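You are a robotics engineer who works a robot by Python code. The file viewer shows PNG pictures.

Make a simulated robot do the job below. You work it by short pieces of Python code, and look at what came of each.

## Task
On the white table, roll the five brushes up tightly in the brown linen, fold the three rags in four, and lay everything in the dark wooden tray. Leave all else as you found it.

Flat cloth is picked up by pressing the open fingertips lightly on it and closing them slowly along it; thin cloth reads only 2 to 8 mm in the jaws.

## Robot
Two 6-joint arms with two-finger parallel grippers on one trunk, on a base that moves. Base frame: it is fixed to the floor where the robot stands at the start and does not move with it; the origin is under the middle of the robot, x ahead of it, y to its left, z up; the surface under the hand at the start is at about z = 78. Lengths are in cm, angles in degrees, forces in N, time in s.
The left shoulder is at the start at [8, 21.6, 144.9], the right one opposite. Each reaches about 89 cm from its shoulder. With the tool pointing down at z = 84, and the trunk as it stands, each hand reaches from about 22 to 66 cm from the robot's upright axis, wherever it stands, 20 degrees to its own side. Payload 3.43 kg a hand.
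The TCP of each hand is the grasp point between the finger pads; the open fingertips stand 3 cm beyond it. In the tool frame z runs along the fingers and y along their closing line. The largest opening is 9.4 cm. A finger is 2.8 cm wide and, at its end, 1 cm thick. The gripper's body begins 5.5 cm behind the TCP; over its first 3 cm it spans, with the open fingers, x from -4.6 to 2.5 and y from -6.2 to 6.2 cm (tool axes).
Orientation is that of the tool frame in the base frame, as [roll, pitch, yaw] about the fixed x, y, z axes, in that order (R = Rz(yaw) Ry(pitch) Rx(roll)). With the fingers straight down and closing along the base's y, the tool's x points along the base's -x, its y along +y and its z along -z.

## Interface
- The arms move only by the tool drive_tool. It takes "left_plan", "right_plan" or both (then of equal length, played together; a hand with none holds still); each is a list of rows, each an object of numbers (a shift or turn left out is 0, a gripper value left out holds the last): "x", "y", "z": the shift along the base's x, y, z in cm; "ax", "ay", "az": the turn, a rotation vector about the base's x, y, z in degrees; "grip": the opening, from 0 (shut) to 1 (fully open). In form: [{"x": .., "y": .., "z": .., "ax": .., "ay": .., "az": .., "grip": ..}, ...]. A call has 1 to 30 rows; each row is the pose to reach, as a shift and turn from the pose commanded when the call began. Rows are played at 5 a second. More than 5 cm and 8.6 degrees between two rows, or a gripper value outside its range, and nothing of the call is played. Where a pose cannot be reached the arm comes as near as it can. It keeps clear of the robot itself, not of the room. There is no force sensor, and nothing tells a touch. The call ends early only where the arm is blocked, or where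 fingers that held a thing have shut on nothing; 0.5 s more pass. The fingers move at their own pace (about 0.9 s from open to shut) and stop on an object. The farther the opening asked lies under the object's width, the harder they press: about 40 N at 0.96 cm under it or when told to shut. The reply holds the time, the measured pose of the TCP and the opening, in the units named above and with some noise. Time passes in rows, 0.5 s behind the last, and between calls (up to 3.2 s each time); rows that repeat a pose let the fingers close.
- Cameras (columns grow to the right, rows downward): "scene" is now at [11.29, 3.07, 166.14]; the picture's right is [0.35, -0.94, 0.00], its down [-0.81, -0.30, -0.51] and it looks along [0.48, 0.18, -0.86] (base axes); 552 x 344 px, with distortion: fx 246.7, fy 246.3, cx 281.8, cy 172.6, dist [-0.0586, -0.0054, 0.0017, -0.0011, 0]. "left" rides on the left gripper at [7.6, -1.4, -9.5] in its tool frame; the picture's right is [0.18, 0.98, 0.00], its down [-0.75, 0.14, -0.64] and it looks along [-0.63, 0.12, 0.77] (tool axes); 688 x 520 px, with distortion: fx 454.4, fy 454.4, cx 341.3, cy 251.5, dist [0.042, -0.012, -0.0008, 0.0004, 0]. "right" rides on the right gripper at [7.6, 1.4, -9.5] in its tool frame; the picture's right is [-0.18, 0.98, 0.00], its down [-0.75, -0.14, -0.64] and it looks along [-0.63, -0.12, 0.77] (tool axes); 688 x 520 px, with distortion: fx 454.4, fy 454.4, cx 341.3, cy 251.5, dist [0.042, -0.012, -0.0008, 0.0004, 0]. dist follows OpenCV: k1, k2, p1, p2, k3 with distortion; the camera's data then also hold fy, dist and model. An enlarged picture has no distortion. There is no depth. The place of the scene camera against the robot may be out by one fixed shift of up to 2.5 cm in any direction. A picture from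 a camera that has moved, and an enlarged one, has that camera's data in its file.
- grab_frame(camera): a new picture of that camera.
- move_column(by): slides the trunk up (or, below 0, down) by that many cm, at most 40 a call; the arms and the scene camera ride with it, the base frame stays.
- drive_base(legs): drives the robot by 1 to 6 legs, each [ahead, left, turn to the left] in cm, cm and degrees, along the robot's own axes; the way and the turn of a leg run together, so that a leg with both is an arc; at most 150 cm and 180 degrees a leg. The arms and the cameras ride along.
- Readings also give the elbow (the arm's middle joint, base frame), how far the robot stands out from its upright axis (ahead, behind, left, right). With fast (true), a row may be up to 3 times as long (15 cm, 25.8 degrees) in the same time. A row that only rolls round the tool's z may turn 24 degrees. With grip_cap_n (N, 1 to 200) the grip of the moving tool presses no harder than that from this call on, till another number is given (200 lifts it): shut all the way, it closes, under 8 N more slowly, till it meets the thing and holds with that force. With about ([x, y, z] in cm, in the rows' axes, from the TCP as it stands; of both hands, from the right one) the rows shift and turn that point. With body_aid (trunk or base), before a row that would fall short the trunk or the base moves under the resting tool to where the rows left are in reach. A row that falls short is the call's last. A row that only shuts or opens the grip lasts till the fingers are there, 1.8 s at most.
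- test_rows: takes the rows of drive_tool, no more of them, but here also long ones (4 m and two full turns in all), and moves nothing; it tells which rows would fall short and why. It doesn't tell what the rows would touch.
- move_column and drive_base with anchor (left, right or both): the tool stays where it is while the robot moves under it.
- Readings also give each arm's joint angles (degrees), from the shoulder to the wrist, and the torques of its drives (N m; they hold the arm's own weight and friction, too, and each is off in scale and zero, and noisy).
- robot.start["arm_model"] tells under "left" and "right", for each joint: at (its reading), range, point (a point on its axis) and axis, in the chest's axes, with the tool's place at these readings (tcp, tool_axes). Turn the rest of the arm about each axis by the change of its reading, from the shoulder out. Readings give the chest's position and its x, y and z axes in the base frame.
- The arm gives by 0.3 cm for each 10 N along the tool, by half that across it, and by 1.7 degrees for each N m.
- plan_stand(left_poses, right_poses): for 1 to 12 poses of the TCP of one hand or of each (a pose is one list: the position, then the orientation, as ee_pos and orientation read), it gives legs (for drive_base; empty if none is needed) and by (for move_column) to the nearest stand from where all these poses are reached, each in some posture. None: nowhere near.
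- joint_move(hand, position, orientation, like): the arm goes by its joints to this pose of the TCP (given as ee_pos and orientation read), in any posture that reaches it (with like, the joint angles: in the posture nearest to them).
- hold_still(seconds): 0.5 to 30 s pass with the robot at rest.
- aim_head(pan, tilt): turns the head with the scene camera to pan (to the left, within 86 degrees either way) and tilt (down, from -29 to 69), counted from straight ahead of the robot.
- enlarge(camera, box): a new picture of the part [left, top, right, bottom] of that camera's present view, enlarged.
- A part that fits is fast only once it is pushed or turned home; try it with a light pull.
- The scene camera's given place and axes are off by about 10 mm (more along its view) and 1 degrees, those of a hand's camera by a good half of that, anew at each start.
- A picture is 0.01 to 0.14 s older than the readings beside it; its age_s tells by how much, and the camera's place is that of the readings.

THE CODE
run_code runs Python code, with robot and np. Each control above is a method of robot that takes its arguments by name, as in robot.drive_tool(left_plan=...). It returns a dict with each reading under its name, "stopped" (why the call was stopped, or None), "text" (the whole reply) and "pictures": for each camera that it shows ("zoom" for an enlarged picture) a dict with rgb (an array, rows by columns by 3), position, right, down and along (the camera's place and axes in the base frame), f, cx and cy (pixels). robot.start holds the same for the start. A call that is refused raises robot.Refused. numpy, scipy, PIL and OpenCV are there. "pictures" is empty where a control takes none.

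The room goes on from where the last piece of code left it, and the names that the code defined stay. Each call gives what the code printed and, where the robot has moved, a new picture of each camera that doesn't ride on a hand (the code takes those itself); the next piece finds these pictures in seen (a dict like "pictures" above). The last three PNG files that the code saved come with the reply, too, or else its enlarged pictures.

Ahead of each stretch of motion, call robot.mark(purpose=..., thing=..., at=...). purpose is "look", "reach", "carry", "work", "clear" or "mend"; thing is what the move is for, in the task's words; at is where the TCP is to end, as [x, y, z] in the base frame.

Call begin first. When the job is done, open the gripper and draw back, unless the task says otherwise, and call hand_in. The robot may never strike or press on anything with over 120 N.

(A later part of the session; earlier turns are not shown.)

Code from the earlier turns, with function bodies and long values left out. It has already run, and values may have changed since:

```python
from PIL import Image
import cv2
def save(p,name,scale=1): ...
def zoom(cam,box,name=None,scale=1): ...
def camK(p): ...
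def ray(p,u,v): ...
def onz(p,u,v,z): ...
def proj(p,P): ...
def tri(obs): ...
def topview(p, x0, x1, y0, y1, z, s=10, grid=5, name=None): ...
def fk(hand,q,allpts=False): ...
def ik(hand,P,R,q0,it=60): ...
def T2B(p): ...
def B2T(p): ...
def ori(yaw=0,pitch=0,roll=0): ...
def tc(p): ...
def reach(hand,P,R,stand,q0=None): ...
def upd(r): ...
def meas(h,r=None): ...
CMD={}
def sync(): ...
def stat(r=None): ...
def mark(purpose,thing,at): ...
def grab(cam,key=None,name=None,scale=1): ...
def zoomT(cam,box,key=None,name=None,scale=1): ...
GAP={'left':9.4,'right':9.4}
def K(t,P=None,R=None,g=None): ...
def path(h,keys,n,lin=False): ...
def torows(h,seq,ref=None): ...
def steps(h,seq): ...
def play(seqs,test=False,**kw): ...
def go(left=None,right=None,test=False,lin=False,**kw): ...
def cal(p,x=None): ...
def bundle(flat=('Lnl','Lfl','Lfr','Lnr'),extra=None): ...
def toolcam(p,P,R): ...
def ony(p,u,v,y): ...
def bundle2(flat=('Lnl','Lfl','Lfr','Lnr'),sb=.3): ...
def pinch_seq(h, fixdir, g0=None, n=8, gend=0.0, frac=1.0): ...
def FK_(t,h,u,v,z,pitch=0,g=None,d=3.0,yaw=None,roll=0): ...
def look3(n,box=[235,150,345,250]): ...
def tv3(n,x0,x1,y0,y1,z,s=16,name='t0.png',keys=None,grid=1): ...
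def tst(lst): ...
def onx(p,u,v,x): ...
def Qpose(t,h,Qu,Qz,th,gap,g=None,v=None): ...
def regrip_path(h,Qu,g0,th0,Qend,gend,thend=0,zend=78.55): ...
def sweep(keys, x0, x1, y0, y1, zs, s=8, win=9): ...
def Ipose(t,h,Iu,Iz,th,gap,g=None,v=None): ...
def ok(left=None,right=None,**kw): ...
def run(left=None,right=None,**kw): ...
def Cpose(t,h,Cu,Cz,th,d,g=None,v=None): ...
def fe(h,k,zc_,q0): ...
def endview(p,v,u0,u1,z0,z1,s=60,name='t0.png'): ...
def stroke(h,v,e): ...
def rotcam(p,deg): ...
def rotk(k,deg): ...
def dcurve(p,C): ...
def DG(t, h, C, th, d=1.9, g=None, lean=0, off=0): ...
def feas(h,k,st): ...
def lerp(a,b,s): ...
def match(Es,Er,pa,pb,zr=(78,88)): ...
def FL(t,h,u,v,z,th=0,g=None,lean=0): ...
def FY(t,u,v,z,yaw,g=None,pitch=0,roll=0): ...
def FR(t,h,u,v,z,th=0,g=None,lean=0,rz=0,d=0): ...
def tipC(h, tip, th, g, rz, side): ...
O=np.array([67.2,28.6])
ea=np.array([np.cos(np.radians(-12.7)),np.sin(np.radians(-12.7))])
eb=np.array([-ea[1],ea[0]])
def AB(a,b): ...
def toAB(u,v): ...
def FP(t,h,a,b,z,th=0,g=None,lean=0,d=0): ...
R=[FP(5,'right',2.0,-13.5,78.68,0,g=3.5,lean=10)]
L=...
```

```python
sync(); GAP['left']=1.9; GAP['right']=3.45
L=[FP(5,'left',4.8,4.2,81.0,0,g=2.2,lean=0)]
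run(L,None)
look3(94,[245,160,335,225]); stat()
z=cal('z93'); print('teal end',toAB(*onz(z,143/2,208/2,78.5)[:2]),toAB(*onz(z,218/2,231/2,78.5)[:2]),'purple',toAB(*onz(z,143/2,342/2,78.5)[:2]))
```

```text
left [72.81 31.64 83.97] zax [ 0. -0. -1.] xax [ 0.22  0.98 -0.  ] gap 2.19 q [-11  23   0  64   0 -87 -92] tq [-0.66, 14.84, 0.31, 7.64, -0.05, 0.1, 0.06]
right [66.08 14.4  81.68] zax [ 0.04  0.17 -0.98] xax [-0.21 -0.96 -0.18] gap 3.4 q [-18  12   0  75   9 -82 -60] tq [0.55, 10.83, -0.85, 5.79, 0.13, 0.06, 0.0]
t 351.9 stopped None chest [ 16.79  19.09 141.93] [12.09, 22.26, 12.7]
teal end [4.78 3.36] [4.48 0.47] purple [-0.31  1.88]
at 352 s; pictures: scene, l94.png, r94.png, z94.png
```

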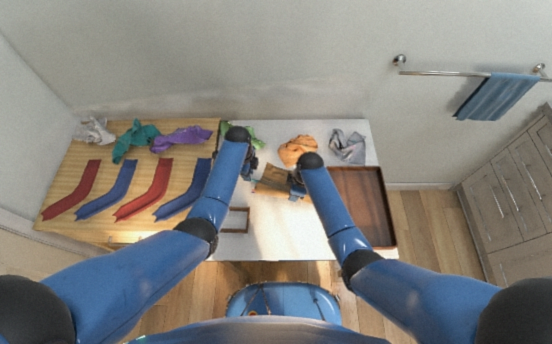

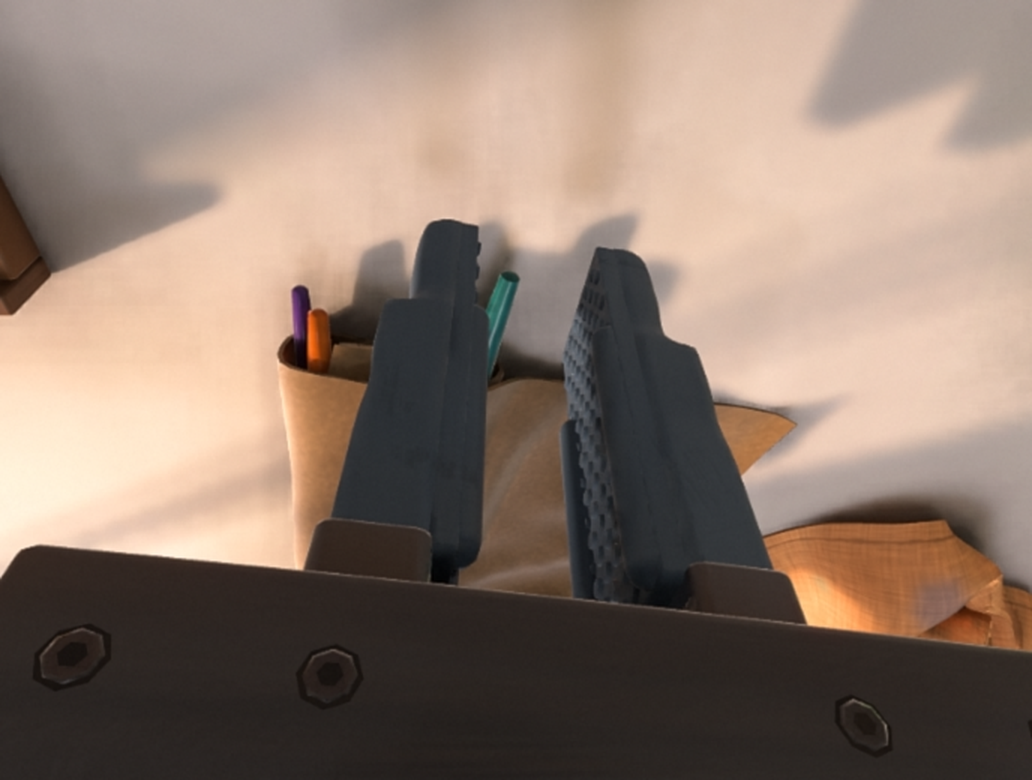

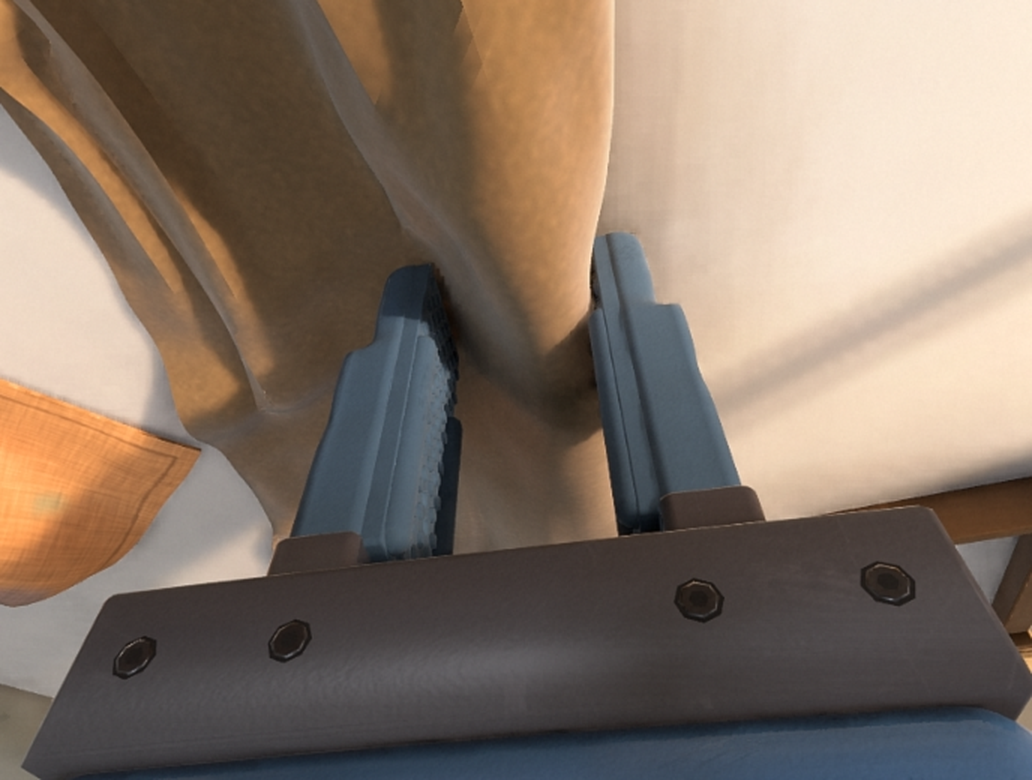

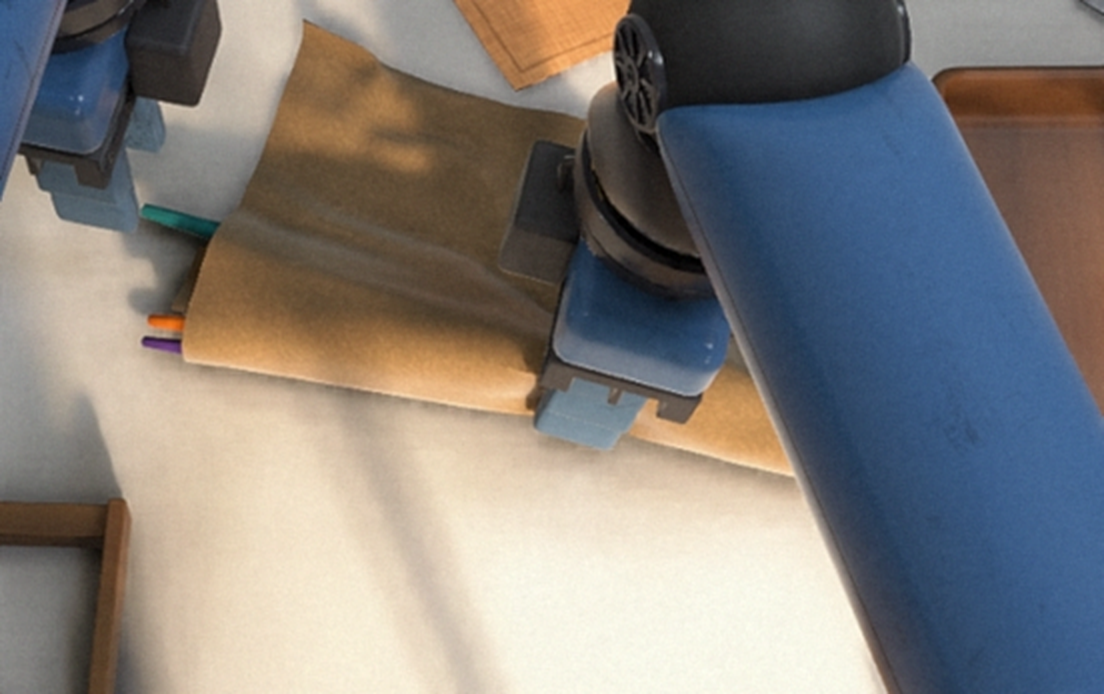

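```python
z=cal('z94'); l=cal('l94')
for nm,a,b in [('teal',(144,209),(510,277)),('orange',(150,320),(318,313)),('purple',(144,342),(300,290))]:
    X,e=tri([(z,a[0]/2,a[1]/2),(l,b[0]/1.5,b[1]/1.5)]); print(nm,toAB(*X[:2]),X[2],e)
zoomT('left',[170,160,390,300],'zl94','t0.png',1.5)
```

```text
teal [4.6 3.2] 78.86122596237423 [0.01, 0.01]
orange [0.24 1.65] 79.32347068004435 [0.03, 0.03]
purple [-0.33  1.77] 78.66613601057718 [0.04, 0.04]
at 352 s; pictures: t0.png
```

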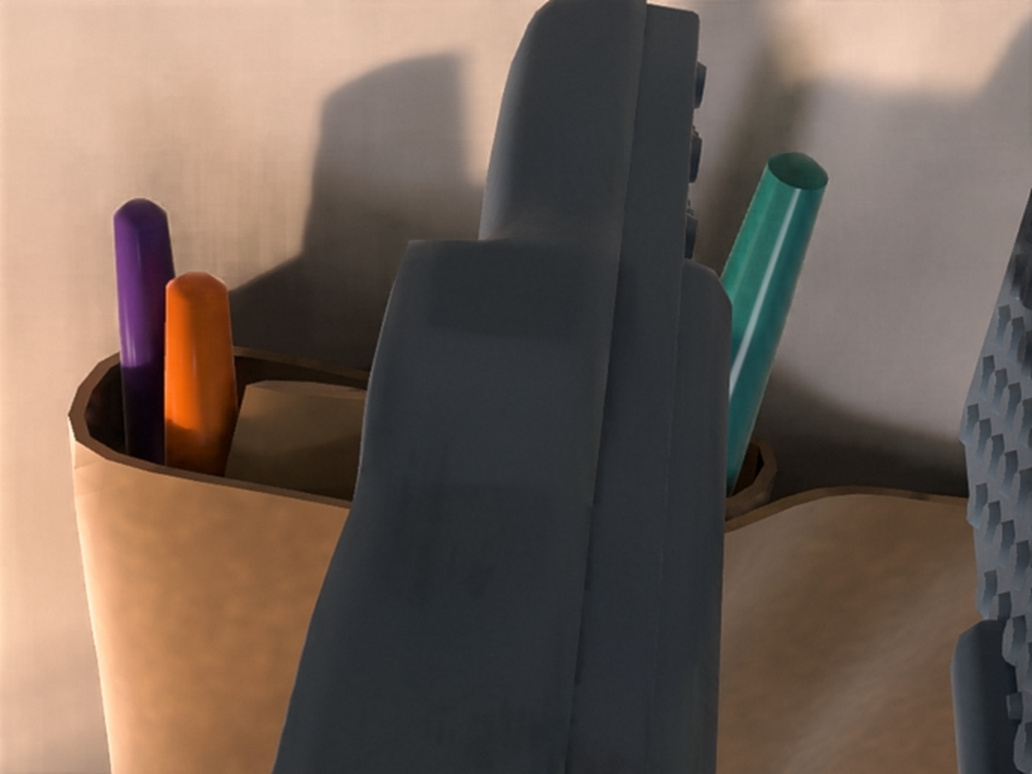

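```python
def FPz(t,h,a,b,z,th=0,g=None,lean=0,drz=0,d=0):
    u,v=AB(a,b); return FR(t,h,u,v,z,th,g=g,lean=lean,rz=-12.7+drz,d=d)
mark('work','brushes',[*AB(2.1,1.8),82.5])
L=[FPz(4,'left',4.6,3.35,78.3,g=1.7,drz=-5),FPz(7,'left',4.6,3.35,78.25,g=0.0,drz=-5),FPz(9,'left',4.6,3.35,78.26,g=0.0,drz=-5)]
run(L,None,lin=True,grip_cap_n=8); stat()
L=[FPz(4,'left',4.3,3.3,79.6,drz=-4),FPz(10,'left',2.3,2.6,79.75,drz=2),FPz(13,'left',2.0,1.8,79.5,drz=3)]
run(L,None)
look3(95,[245,160,335,225]); stat()
```

```text
left [72.45 30.83 81.3 ] zax [-0. -0. -1.] xax [ 0.3   0.95 -0.  ] gap 0.51 q [-12  24   0  58   0 -82 -96] tq [-0.48, 14.28, 0.32, 8.19, 0.1, 0.03, 0.05]
right [66.08 14.41 81.68] zax [ 0.04  0.17 -0.98] xax [-0.21 -0.96 -0.18] gap 3.4 q [-18  12   0  75   9 -82 -60] tq [0.39, 10.64, -0.83, 5.76, 0.14, 0.06, 0.01]
t 354.8 stopped None chest [ 16.78  19.11 141.93] [12.09, 22.26, 12.7]
left [69.52 29.92 82.45] zax [ 0.  0. -1.] xax [0.17 0.99 0.  ] gap 0.51 q [-14  18   0  69   0 -86 -86] tq [-0.57, 12.6, 0.34, 8.36, 0.11, 0.04, -0.07]
right [66.08 14.41 81.66] zax [ 0.04  0.17 -0.98] xax [-0.21 -0.96 -0.18] gap 3.38 q [-18  12   0  75   9 -82 -60] tq [0.49, 11.14, -0.74, 6.14, 0.15, 0.12, 0.05]
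t 357.7 stopped None chest [ 16.79  19.11 141.93] [12.09, 22.26, 12.7]
at 358 s; pictures: scene, l95.png, r95.png, z95.png
```

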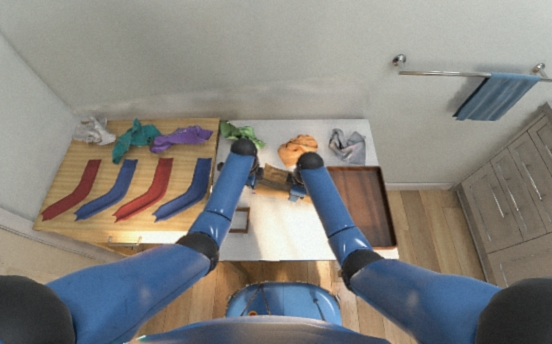

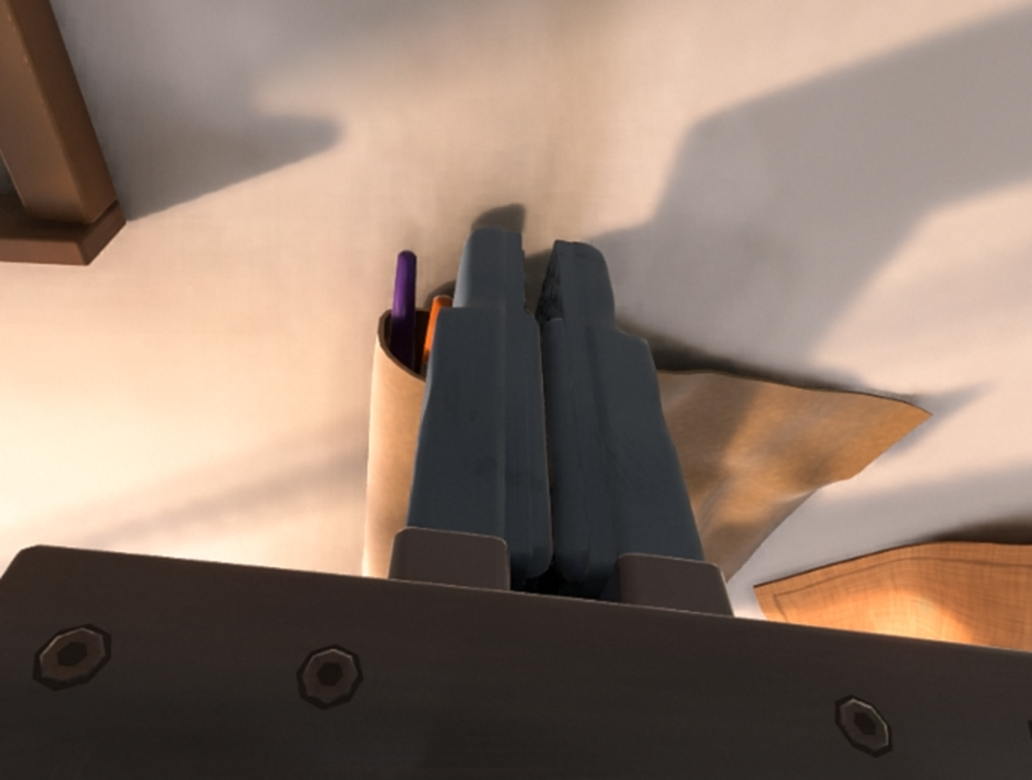

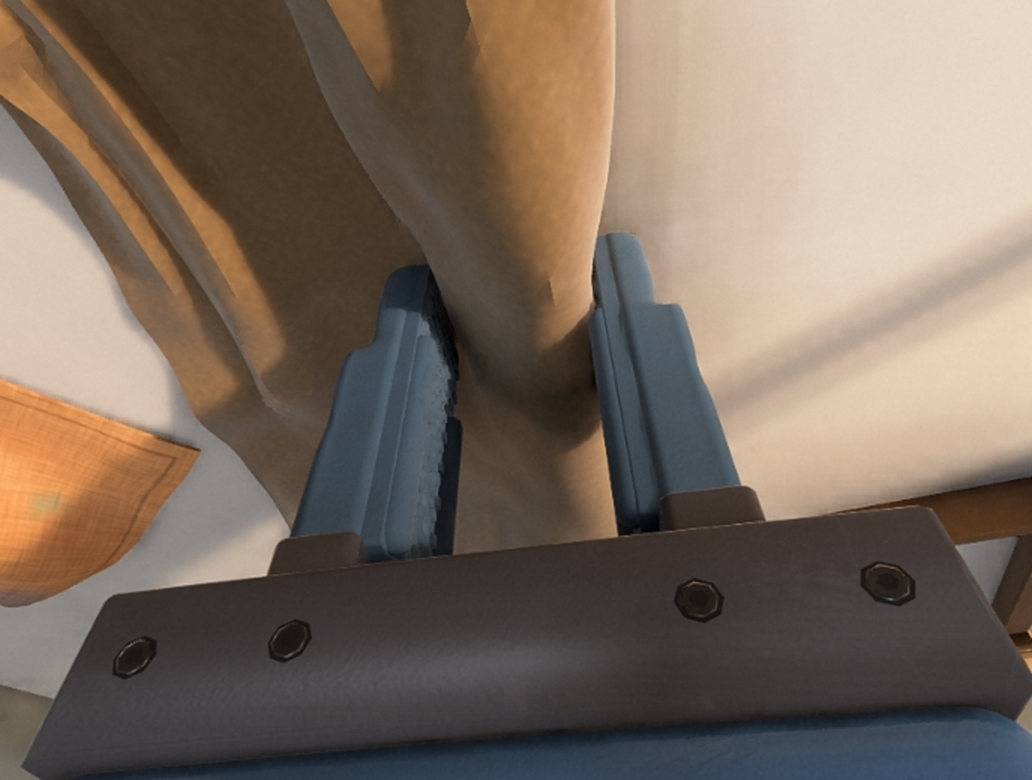

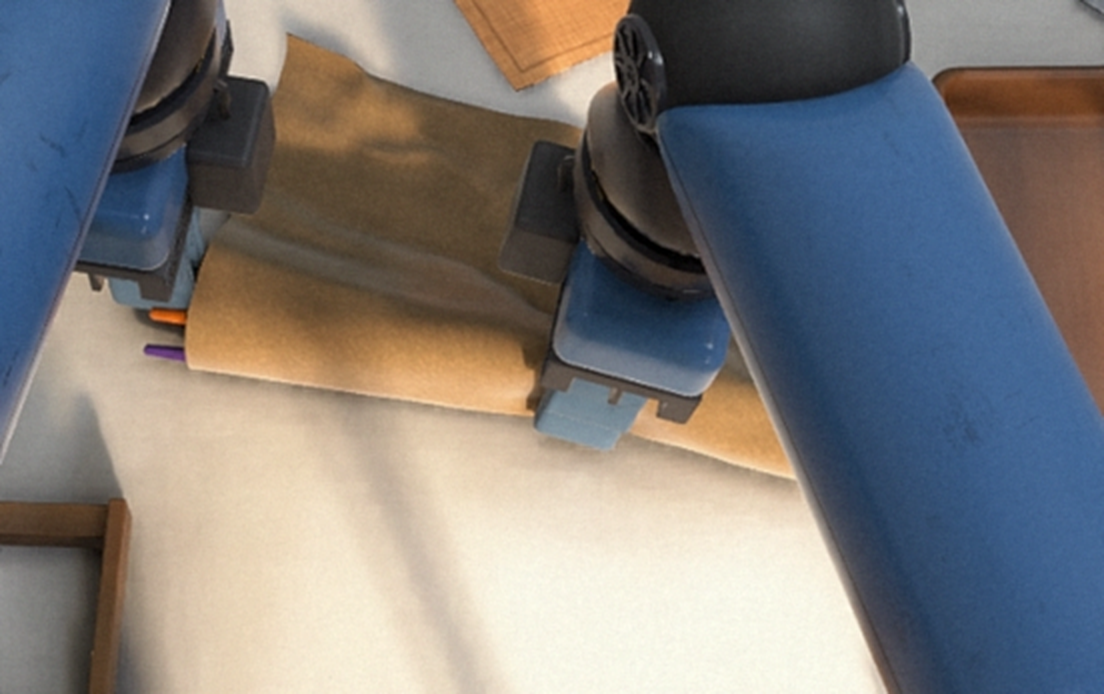

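```python
mark('work','brown linen',[*AB(2.0,-13.3),81.3])
R=[FP(3,'right',2.0,-13.3,78.33,0,g=3.45,lean=3),FP(4,'right',2.0,-13.3,78.33,0,g=0.0,lean=3),FP(12,'right',2.0,-13.3,78.335,0,g=0.0,lean=3)]
run(None,R,lin=True,grip_cap_n=5)
look3(96,[245,160,335,225]); stat()
```

```text
left [69.55 29.93 82.47] zax [ 0.  0. -1.] xax [0.17 0.99 0.  ] gap 0.51 q [-14  18   0  69   0 -86 -86] tq [-0.91, 12.89, 0.16, 7.95, 0.24, -0.19, -0.01]
right [66.19 14.97 81.37] zax [ 0.02  0.05 -1.  ] xax [-0.22 -0.97 -0.06] gap 2.4 q [-22  15   0  71   2 -84 -56] tq [0.26, 12.55, -0.78, 6.22, 0.17, 0.3, 0.14]
t 362.1 stopped None chest [ 16.79  19.11 141.93] [12.09, 22.26, 12.7]
at 363 s; pictures: scene, l96.png, r96.png, z96.png
```

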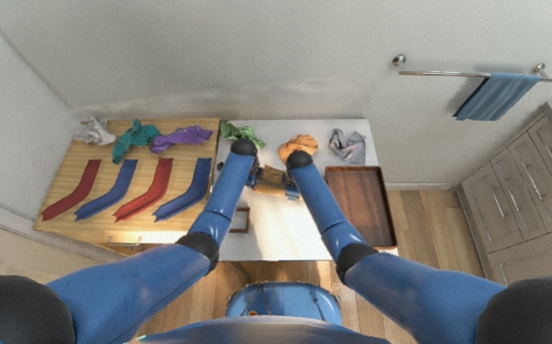

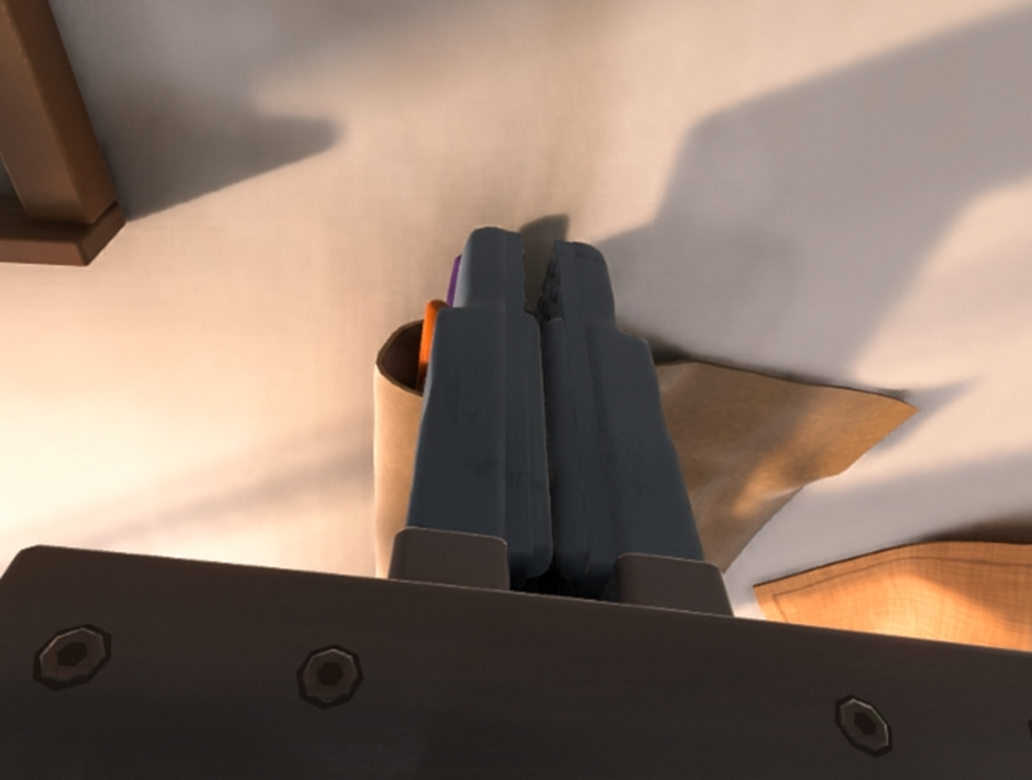

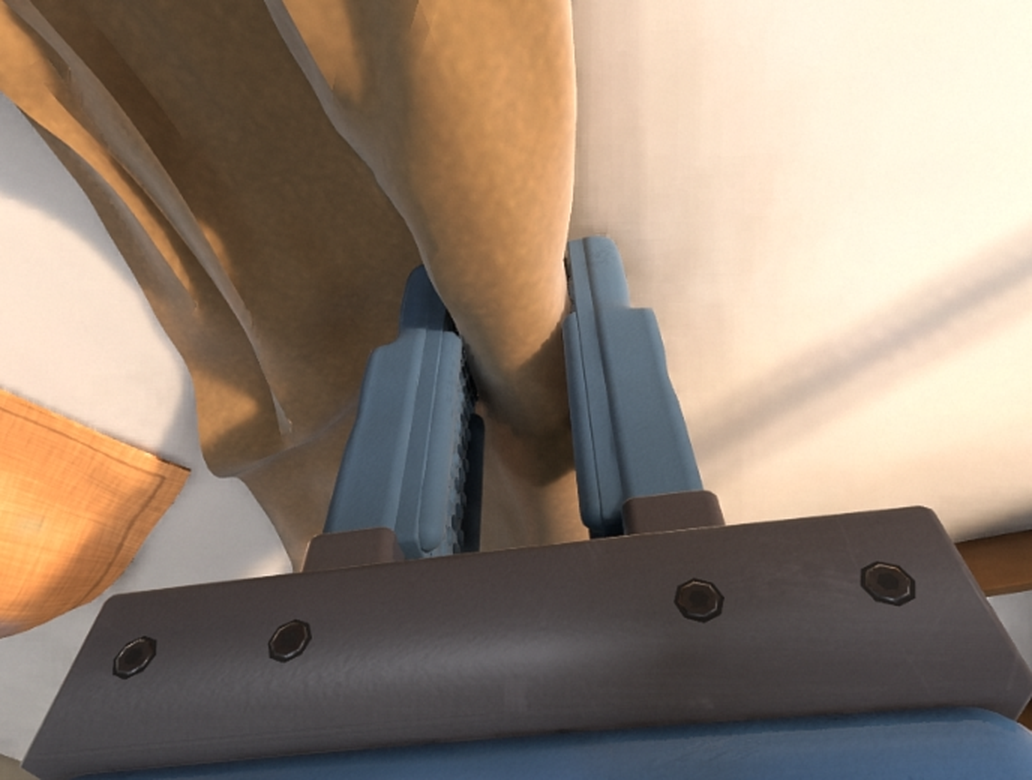

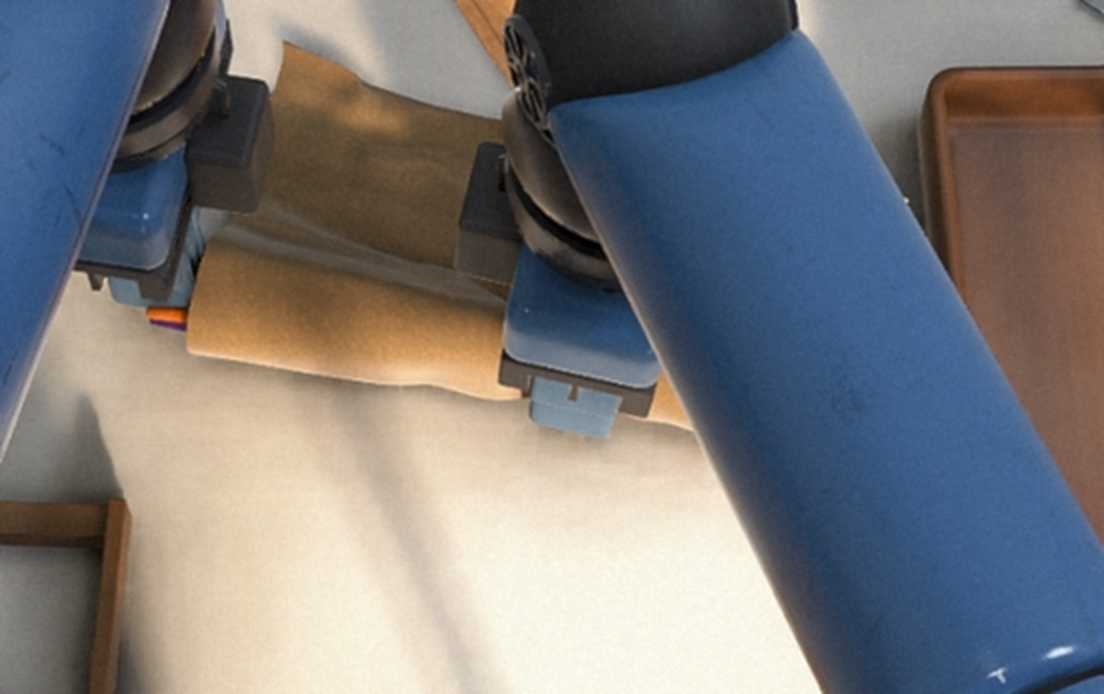

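```python
look3(97,[245,160,335,225]); 
print(CMD,GAP); stat()
z=cal('z97')
for e in [(190,352),(300,370),(420,385),(500,398),(670,425)]:
    X=onz(z,e[0]/2,e[1]/2,79.0); print('near',toAB(*X[:2]))
for e in [(285,42),(360,78),(430,100),(500,118)]:
    X=onz(z,e[0]/2,e[1]/2,78.2); print('edge',toAB(*X[:2]))
r=cal('r97')
for e in [(20,100),(130,270),(190,380),(210,470),(290,560)]:
    X=onz(r,e[0]/1.5,e[1]/1.5,78.3); print('edgeR',toAB(*X[:2]))
```

```text
{'left': (array([69.55, 29.92, 82.5 ]), array([[ 0.17,  0.99,  0.  ],
       [ 0.99, -0.17,  0.  ],
       [ 0.  ,  0.  , -1.  ]])), 'right': (array([66.19, 15.03, 81.33]), array([[-0.22, -0.98,  0.01],
       [-0.97,  0.22,  0.05],
       [-0.05,  0.  , -1.  ]]))} {'left': np.float64(0.0), 'right': np.float64(0.0)}
left [69.55 29.93 82.47] zax [ 0.  0. -1.] xax [0.17 0.99 0.  ] gap 0.51 q [-14  18   0  69   0 -86 -86] tq [-0.91, 12.89, 0.16, 7.95, 0.24, -0.19, -0.01]
right [66.19 14.97 81.37] zax [ 0.02  0.05 -1.  ] xax [-0.22 -0.97 -0.06] gap 2.4 q [-22  15   0  71   2 -84 -56] tq [0.26, 12.55, -0.78, 6.22, 0.17, 0.3, 0.14]
t 362.1 stopped None chest [ 16.79  19.11 141.93] [12.09, 22.26, 12.7]
near [-0.53  0.05]
near [-0.35 -3.86]
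near [ 0.   -8.06]
near [  0.13 -10.86]
near [  0.42 -16.76]
edge [12.84  0.19]
edge [11.93 -2.94]
edge [11.58 -5.7 ]
edge [11.39 -8.39]
edgeR [ 10.17 -19.4 ]
edgeR [ 10.3  -15.71]
edgeR [ 10.67 -12.4 ]
edgeR [11.87 -8.98]
edgeR [11.51 -4.04]
at 363 s; pictures: l97.png, r97.png, z97.png
```

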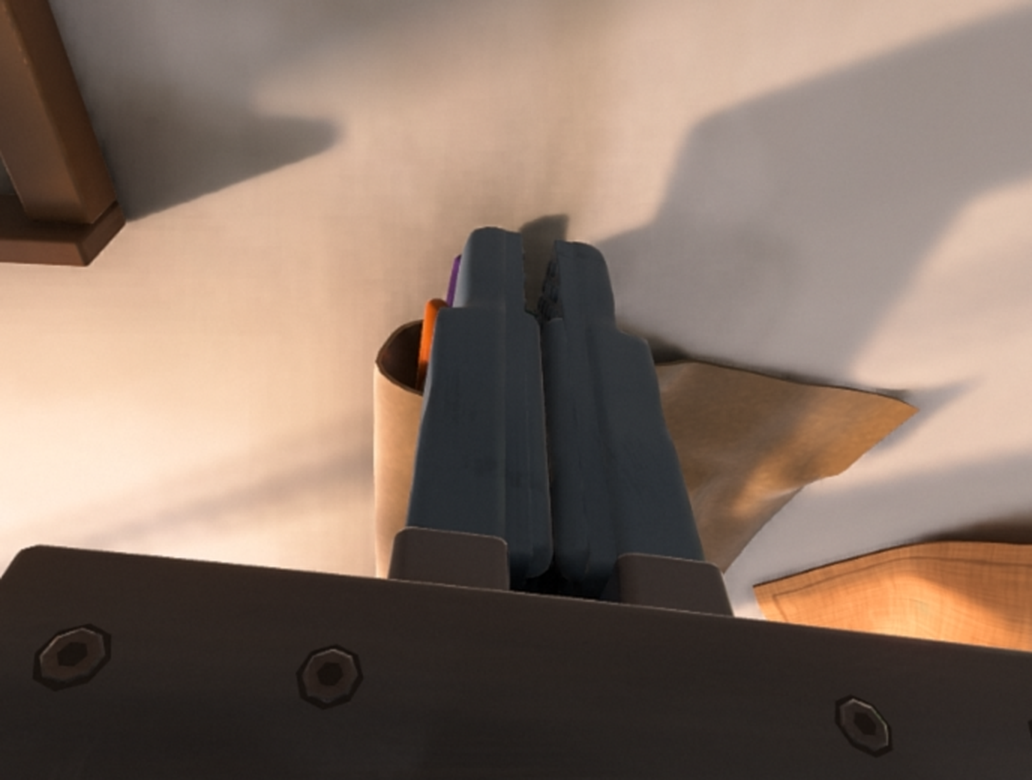

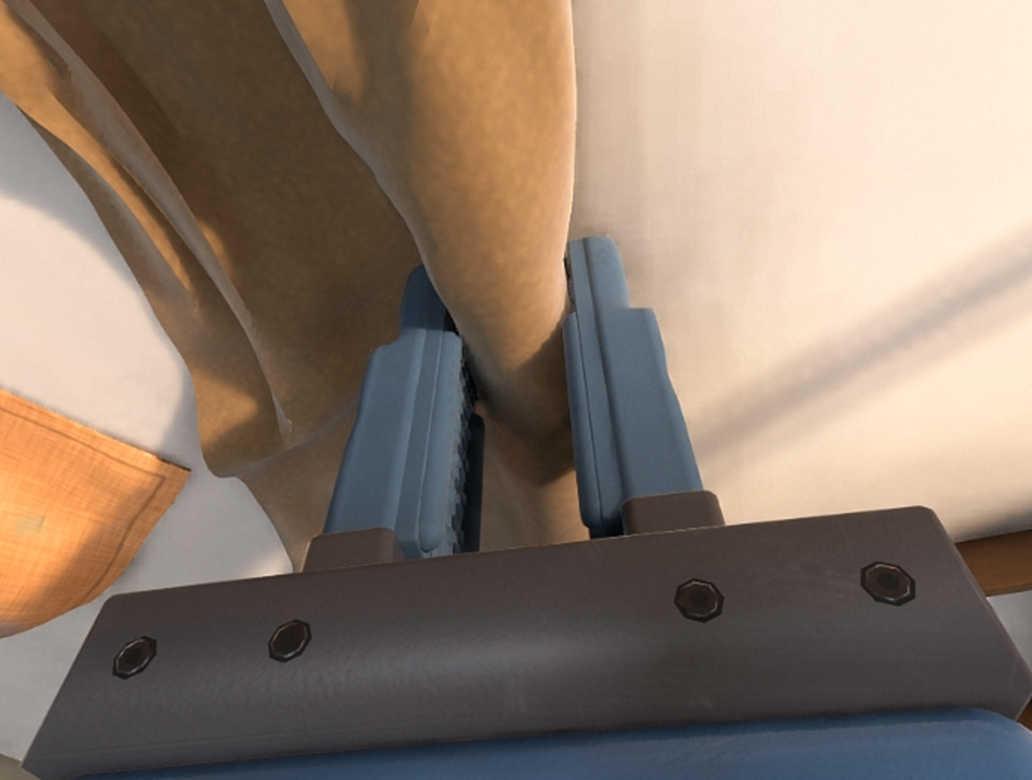

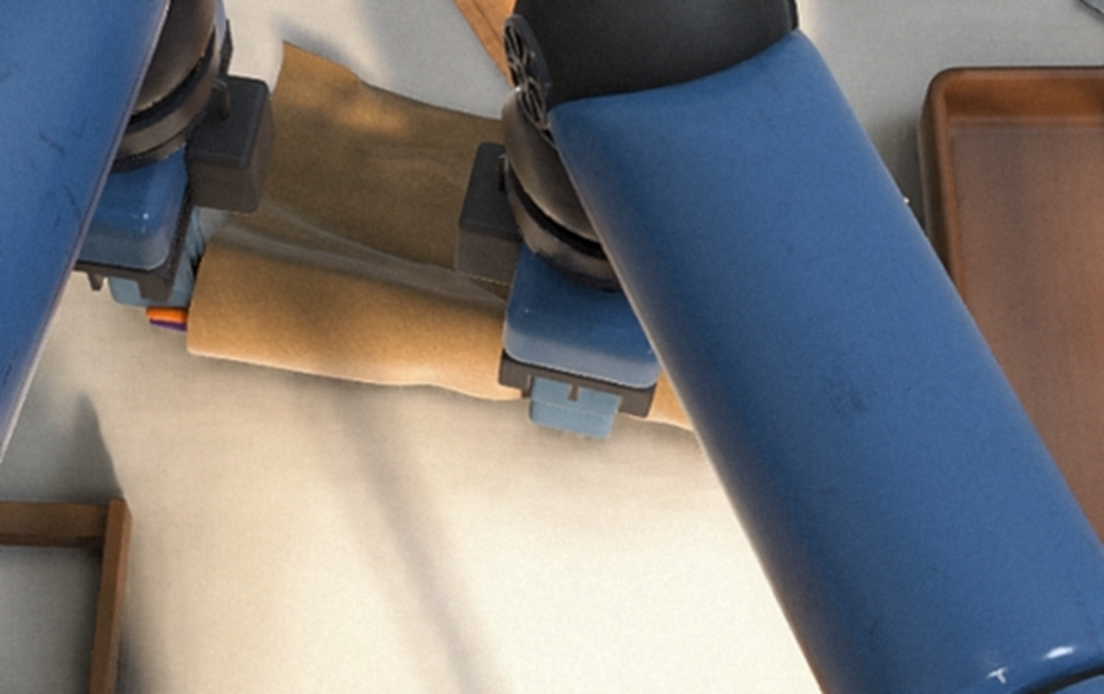

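```python
GAP['left']=0.5
mark('clear','brushes',[*AB(4.5,0.5),87.5])
L=[FPz(3,'left',2.1,1.85,79.5,g=1.2,drz=3),FPz(6,'left',2.3,2.4,82.3,g=1.2,drz=1,lean=8),FP(10,'left',6.0,-1.0,84.2,0,g=1.2,lean=25)]
run(L,None)
look3(98,[245,160,335,225]); stat()
```

```text
left [73.16 27.5  86.94] zax [-0.09 -0.41 -0.91] xax [ 0.2   0.89 -0.42] gap 1.32 q [ -6  26   0  61  25 -90 -98] tq [-0.18, 14.93, 0.0, 8.41, 0.42, -0.17, 0.08]
right [66.2  14.99 81.39] zax [ 0.02  0.05 -1.  ] xax [-0.22 -0.97 -0.06] gap 2.35 q [-22  15   0  71   2 -84 -56] tq [0.31, 11.76, -0.88, 5.36, 0.02, 0.03, 0.03]
t 365.7 stopped None chest [ 16.79  19.13 141.93] [12.09, 22.26, 12.7]
at 366 s; pictures: scene, l98.png, r98.png, z98.png
```

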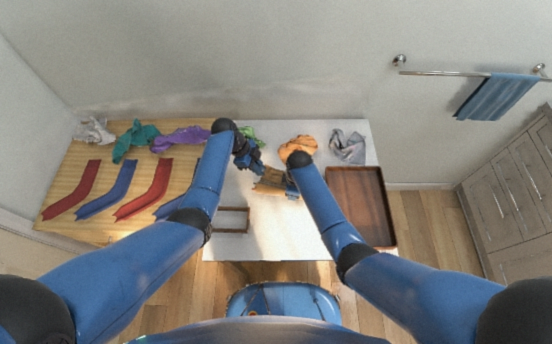

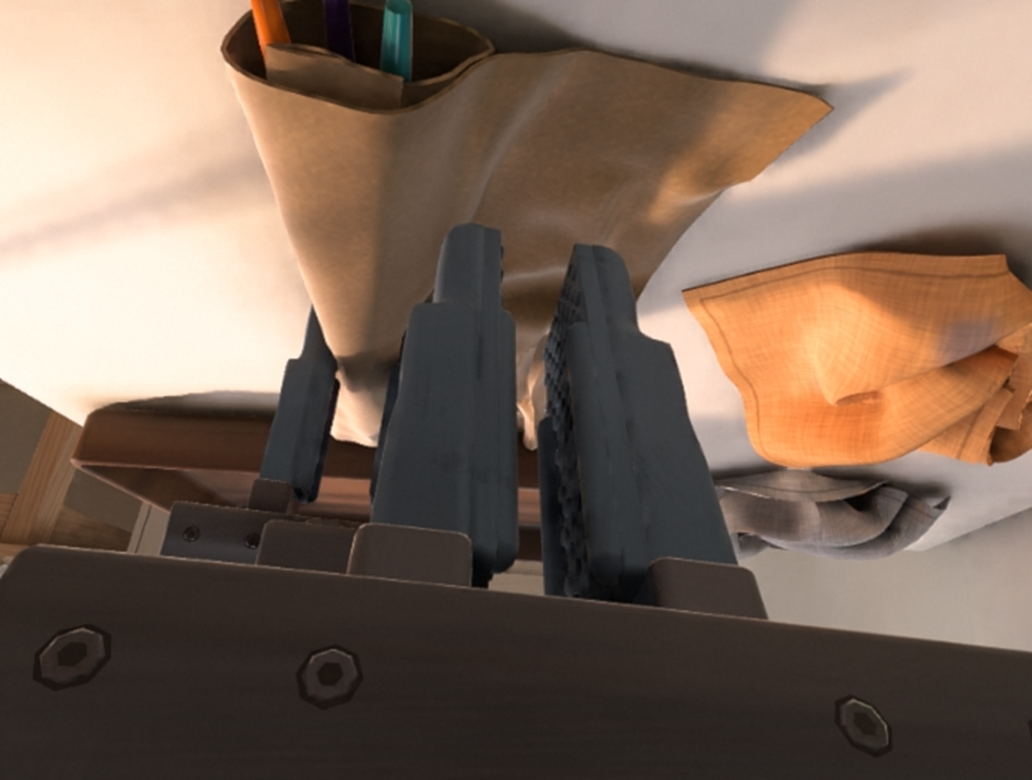

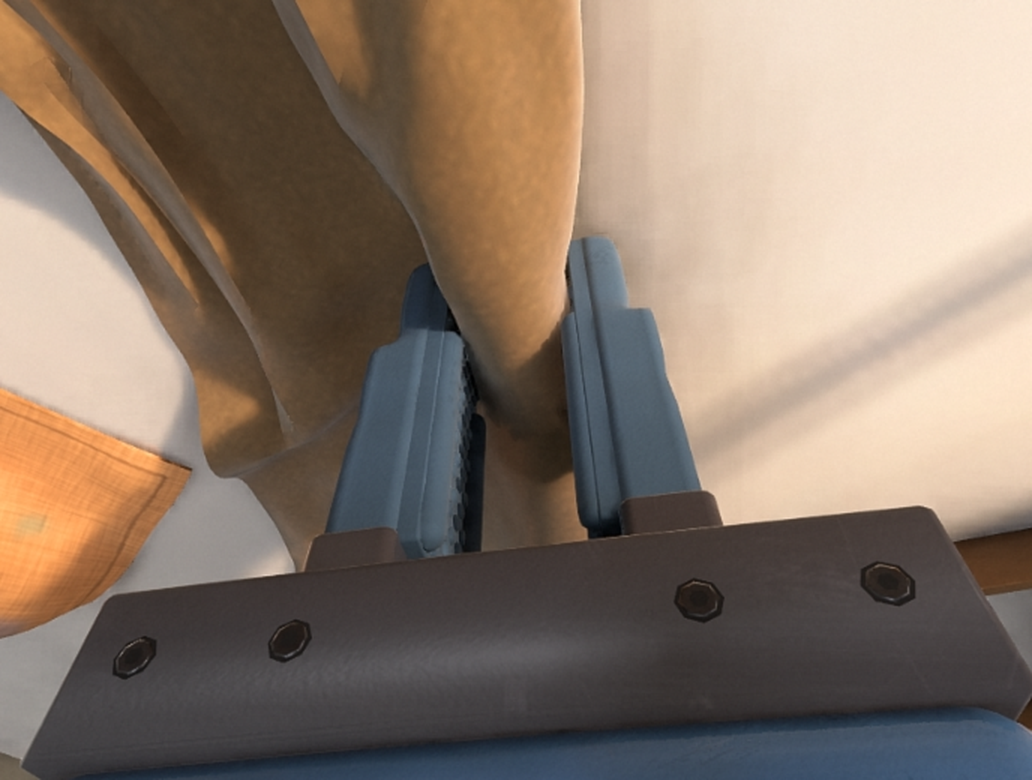

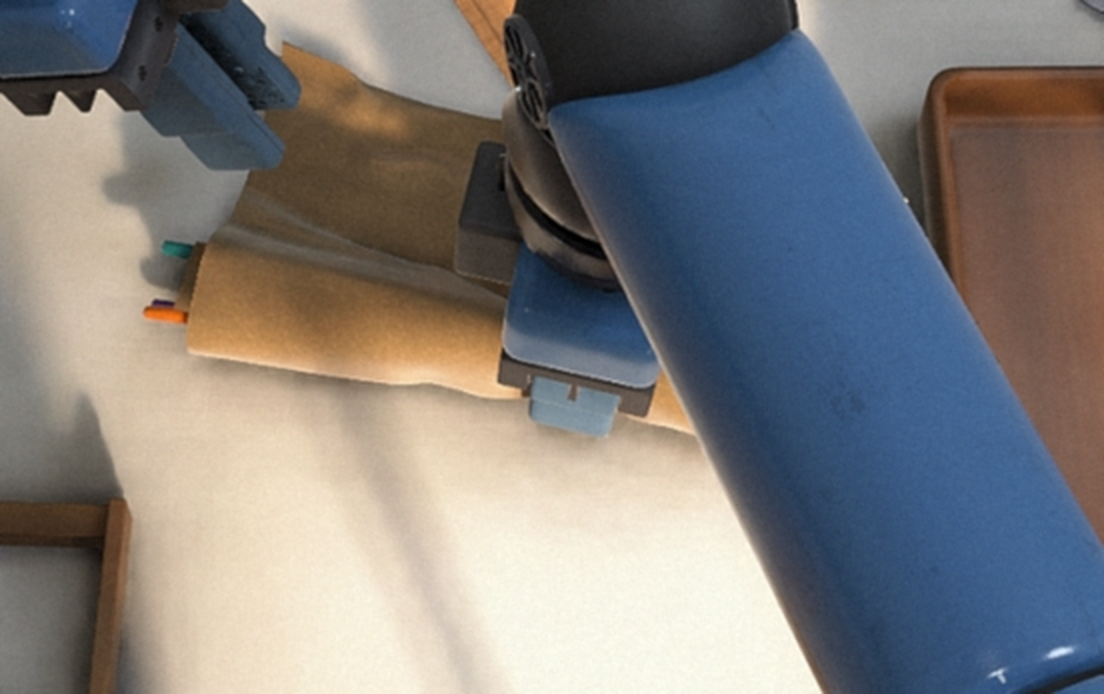

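```python
def endAB(p,b,a0,a1,z0,z1,s=70,name='t0.png',Of=None,E=None):
    W=int((a1-a0)*s);H=int((z1-z0)*s)
    As=a0+(np.arange(W)+.5)/s; zs=z1-(np.arange(H)+.5)/s
    Z,A=np.meshgrid(zs,As,indexing='ij')
    UV=O[None,None]+A[...,None]*ea+b*eb
    uv=proj(p,np.concatenate([UV,Z[...,None]],-1).reshape(-1,3)).reshape(H,W,2).astype(np.float32)
    im=cv2.remap(p['rgb'],uv[...,0],uv[...,1],cv2.INTER_CUBIC)
    im=(255*(im/255.)**.6).astype(np.uint8); ov=im.copy()
    for u in np.arange(np.ceil(a0),a1): cv2.line(ov,(int((u-a0)*s),0),(int((u-a0)*s),H),(0,255,255),1); cv2.putText(im,'%d'%u,(int((u-a0)*s)+2,H-4),0,.45,(255,0,0),1)
    for z in np.arange(np.ceil(z0),z1): cv2.line(ov,(0,int((z1-z)*s)),(W,int((z1-z)*s)),(0,255,255),1); cv2.putText(im,'%d'%z,(2,int((z1-z)*s)-2),0,.45,(255,0,0),1)
    im=cv2.addWeighted(ov,.2,im,.8,0); Image.fromarray(im).save(name)
p=zoomT('left',[130,0,370,150],'zl98','t0.png',1.5)
endAB(cal(p),0.1,-3,9,77,83,s=85,name='t1.png')
p2=zoomT('left',[170,190,330,320],'zl98b')
endAB(cal(p2),-12.0,-3,9,77,84,s=85,name='t2.png')
```

```text
at 366 s; pictures: t0.png, t1.png, t2.png
```

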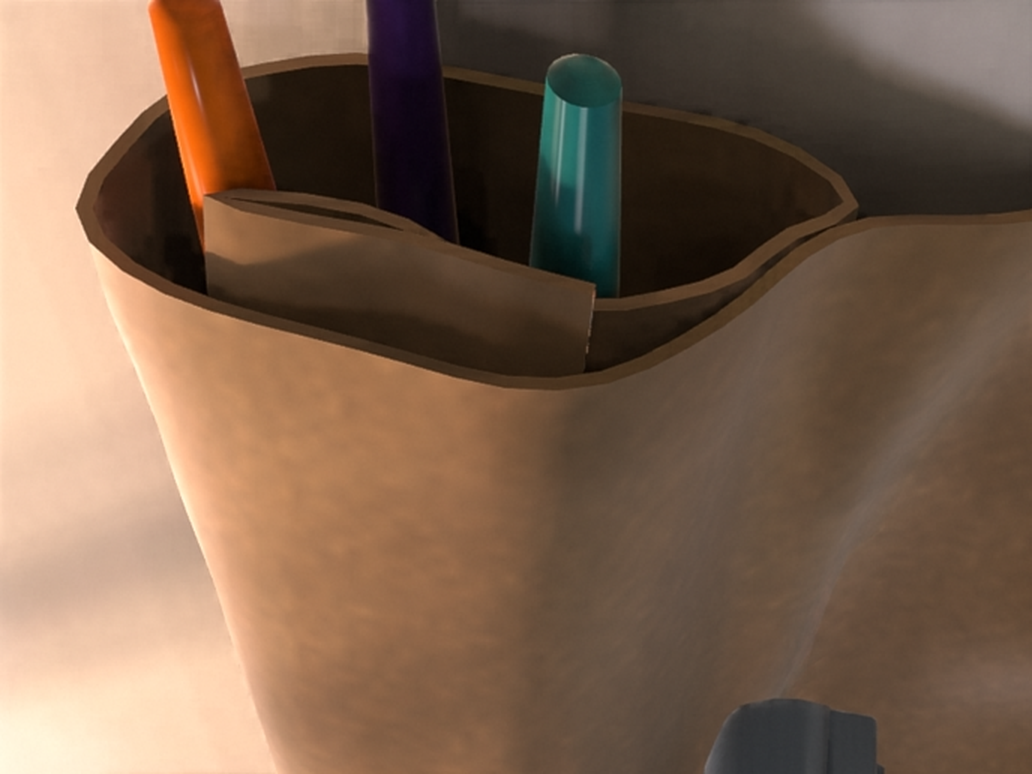

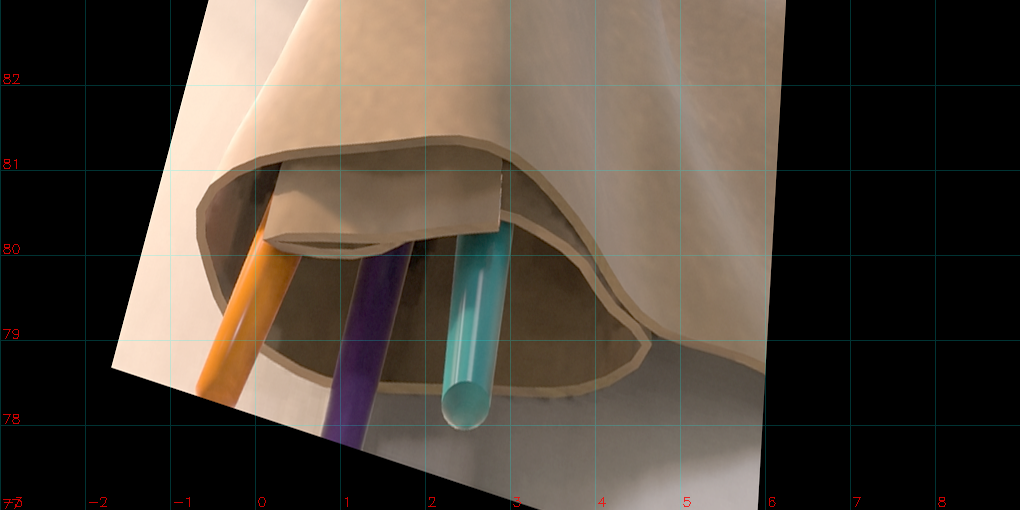

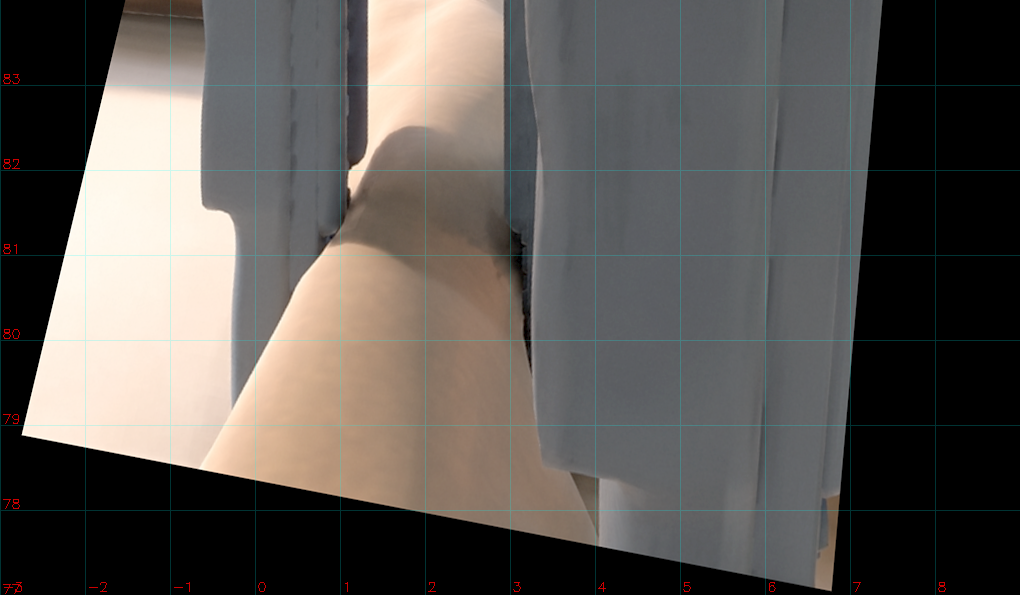

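```python
def farpin(t,a_far,b,g,th,lean,press):
    # far fingertip's lowest corner on the linen, pressed by 'press' cm
    zc=78.15+1.4*np.sin(np.radians(lean))+(g/2+0.85)*np.sin(np.radians(-th))-press
    return FP(t,'left',a_far-g/2*np.cos(np.radians(th)),b,zc,th,g=g,lean=lean)
mark('work','brown linen',[*AB(5.9,-4.3),81.6])
th=-7;ln=14
L=[FP(4,'left',6.4,-4.0,80.6,th,g=0.35,lean=ln),farpin(7,6.6,-4.3,0.35,th,ln,0.13),farpin(8,6.6,-4.3,0.35,th,ln,0.14),farpin(16,7.3,-4.3,2.8,th,ln,0.14)]
print(ok(L,None,lin=True))
```

```text
True
at 366 s; pictures: scene
```

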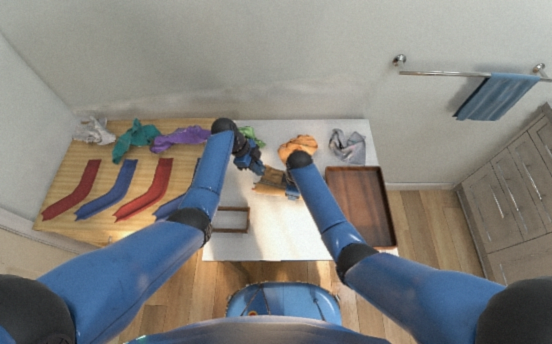

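```python
run(L,None,lin=True)
look3(99,[245,160,335,225]); stat(); print(CMD['left'][0])
```

```text
left [72.61 23.71 81.63] zax [-0.17 -0.21 -0.96] xax [ 0.18  0.95 -0.24] gap 2.78 q [-14  34   0  39  14 -80 -91] tq [-0.78, 15.48, 0.27, 5.7, 0.14, -0.15, 0.05]
right [66.19 14.98 81.39] zax [ 0.02  0.05 -1.  ] xax [-0.22 -0.97 -0.06] gap 2.35 q [-22  15   0  71   2 -84 -56] tq [0.52, 11.37, -0.88, 5.54, -0.03, -0.07, 0.02]
t 379.0 stopped None chest [ 16.75  19.11 141.93] [12.09, 22.26, 12.7]
[72.53 23.74 81.51]
at 379 s; pictures: scene, l99.png, r99.png, z99.png
```

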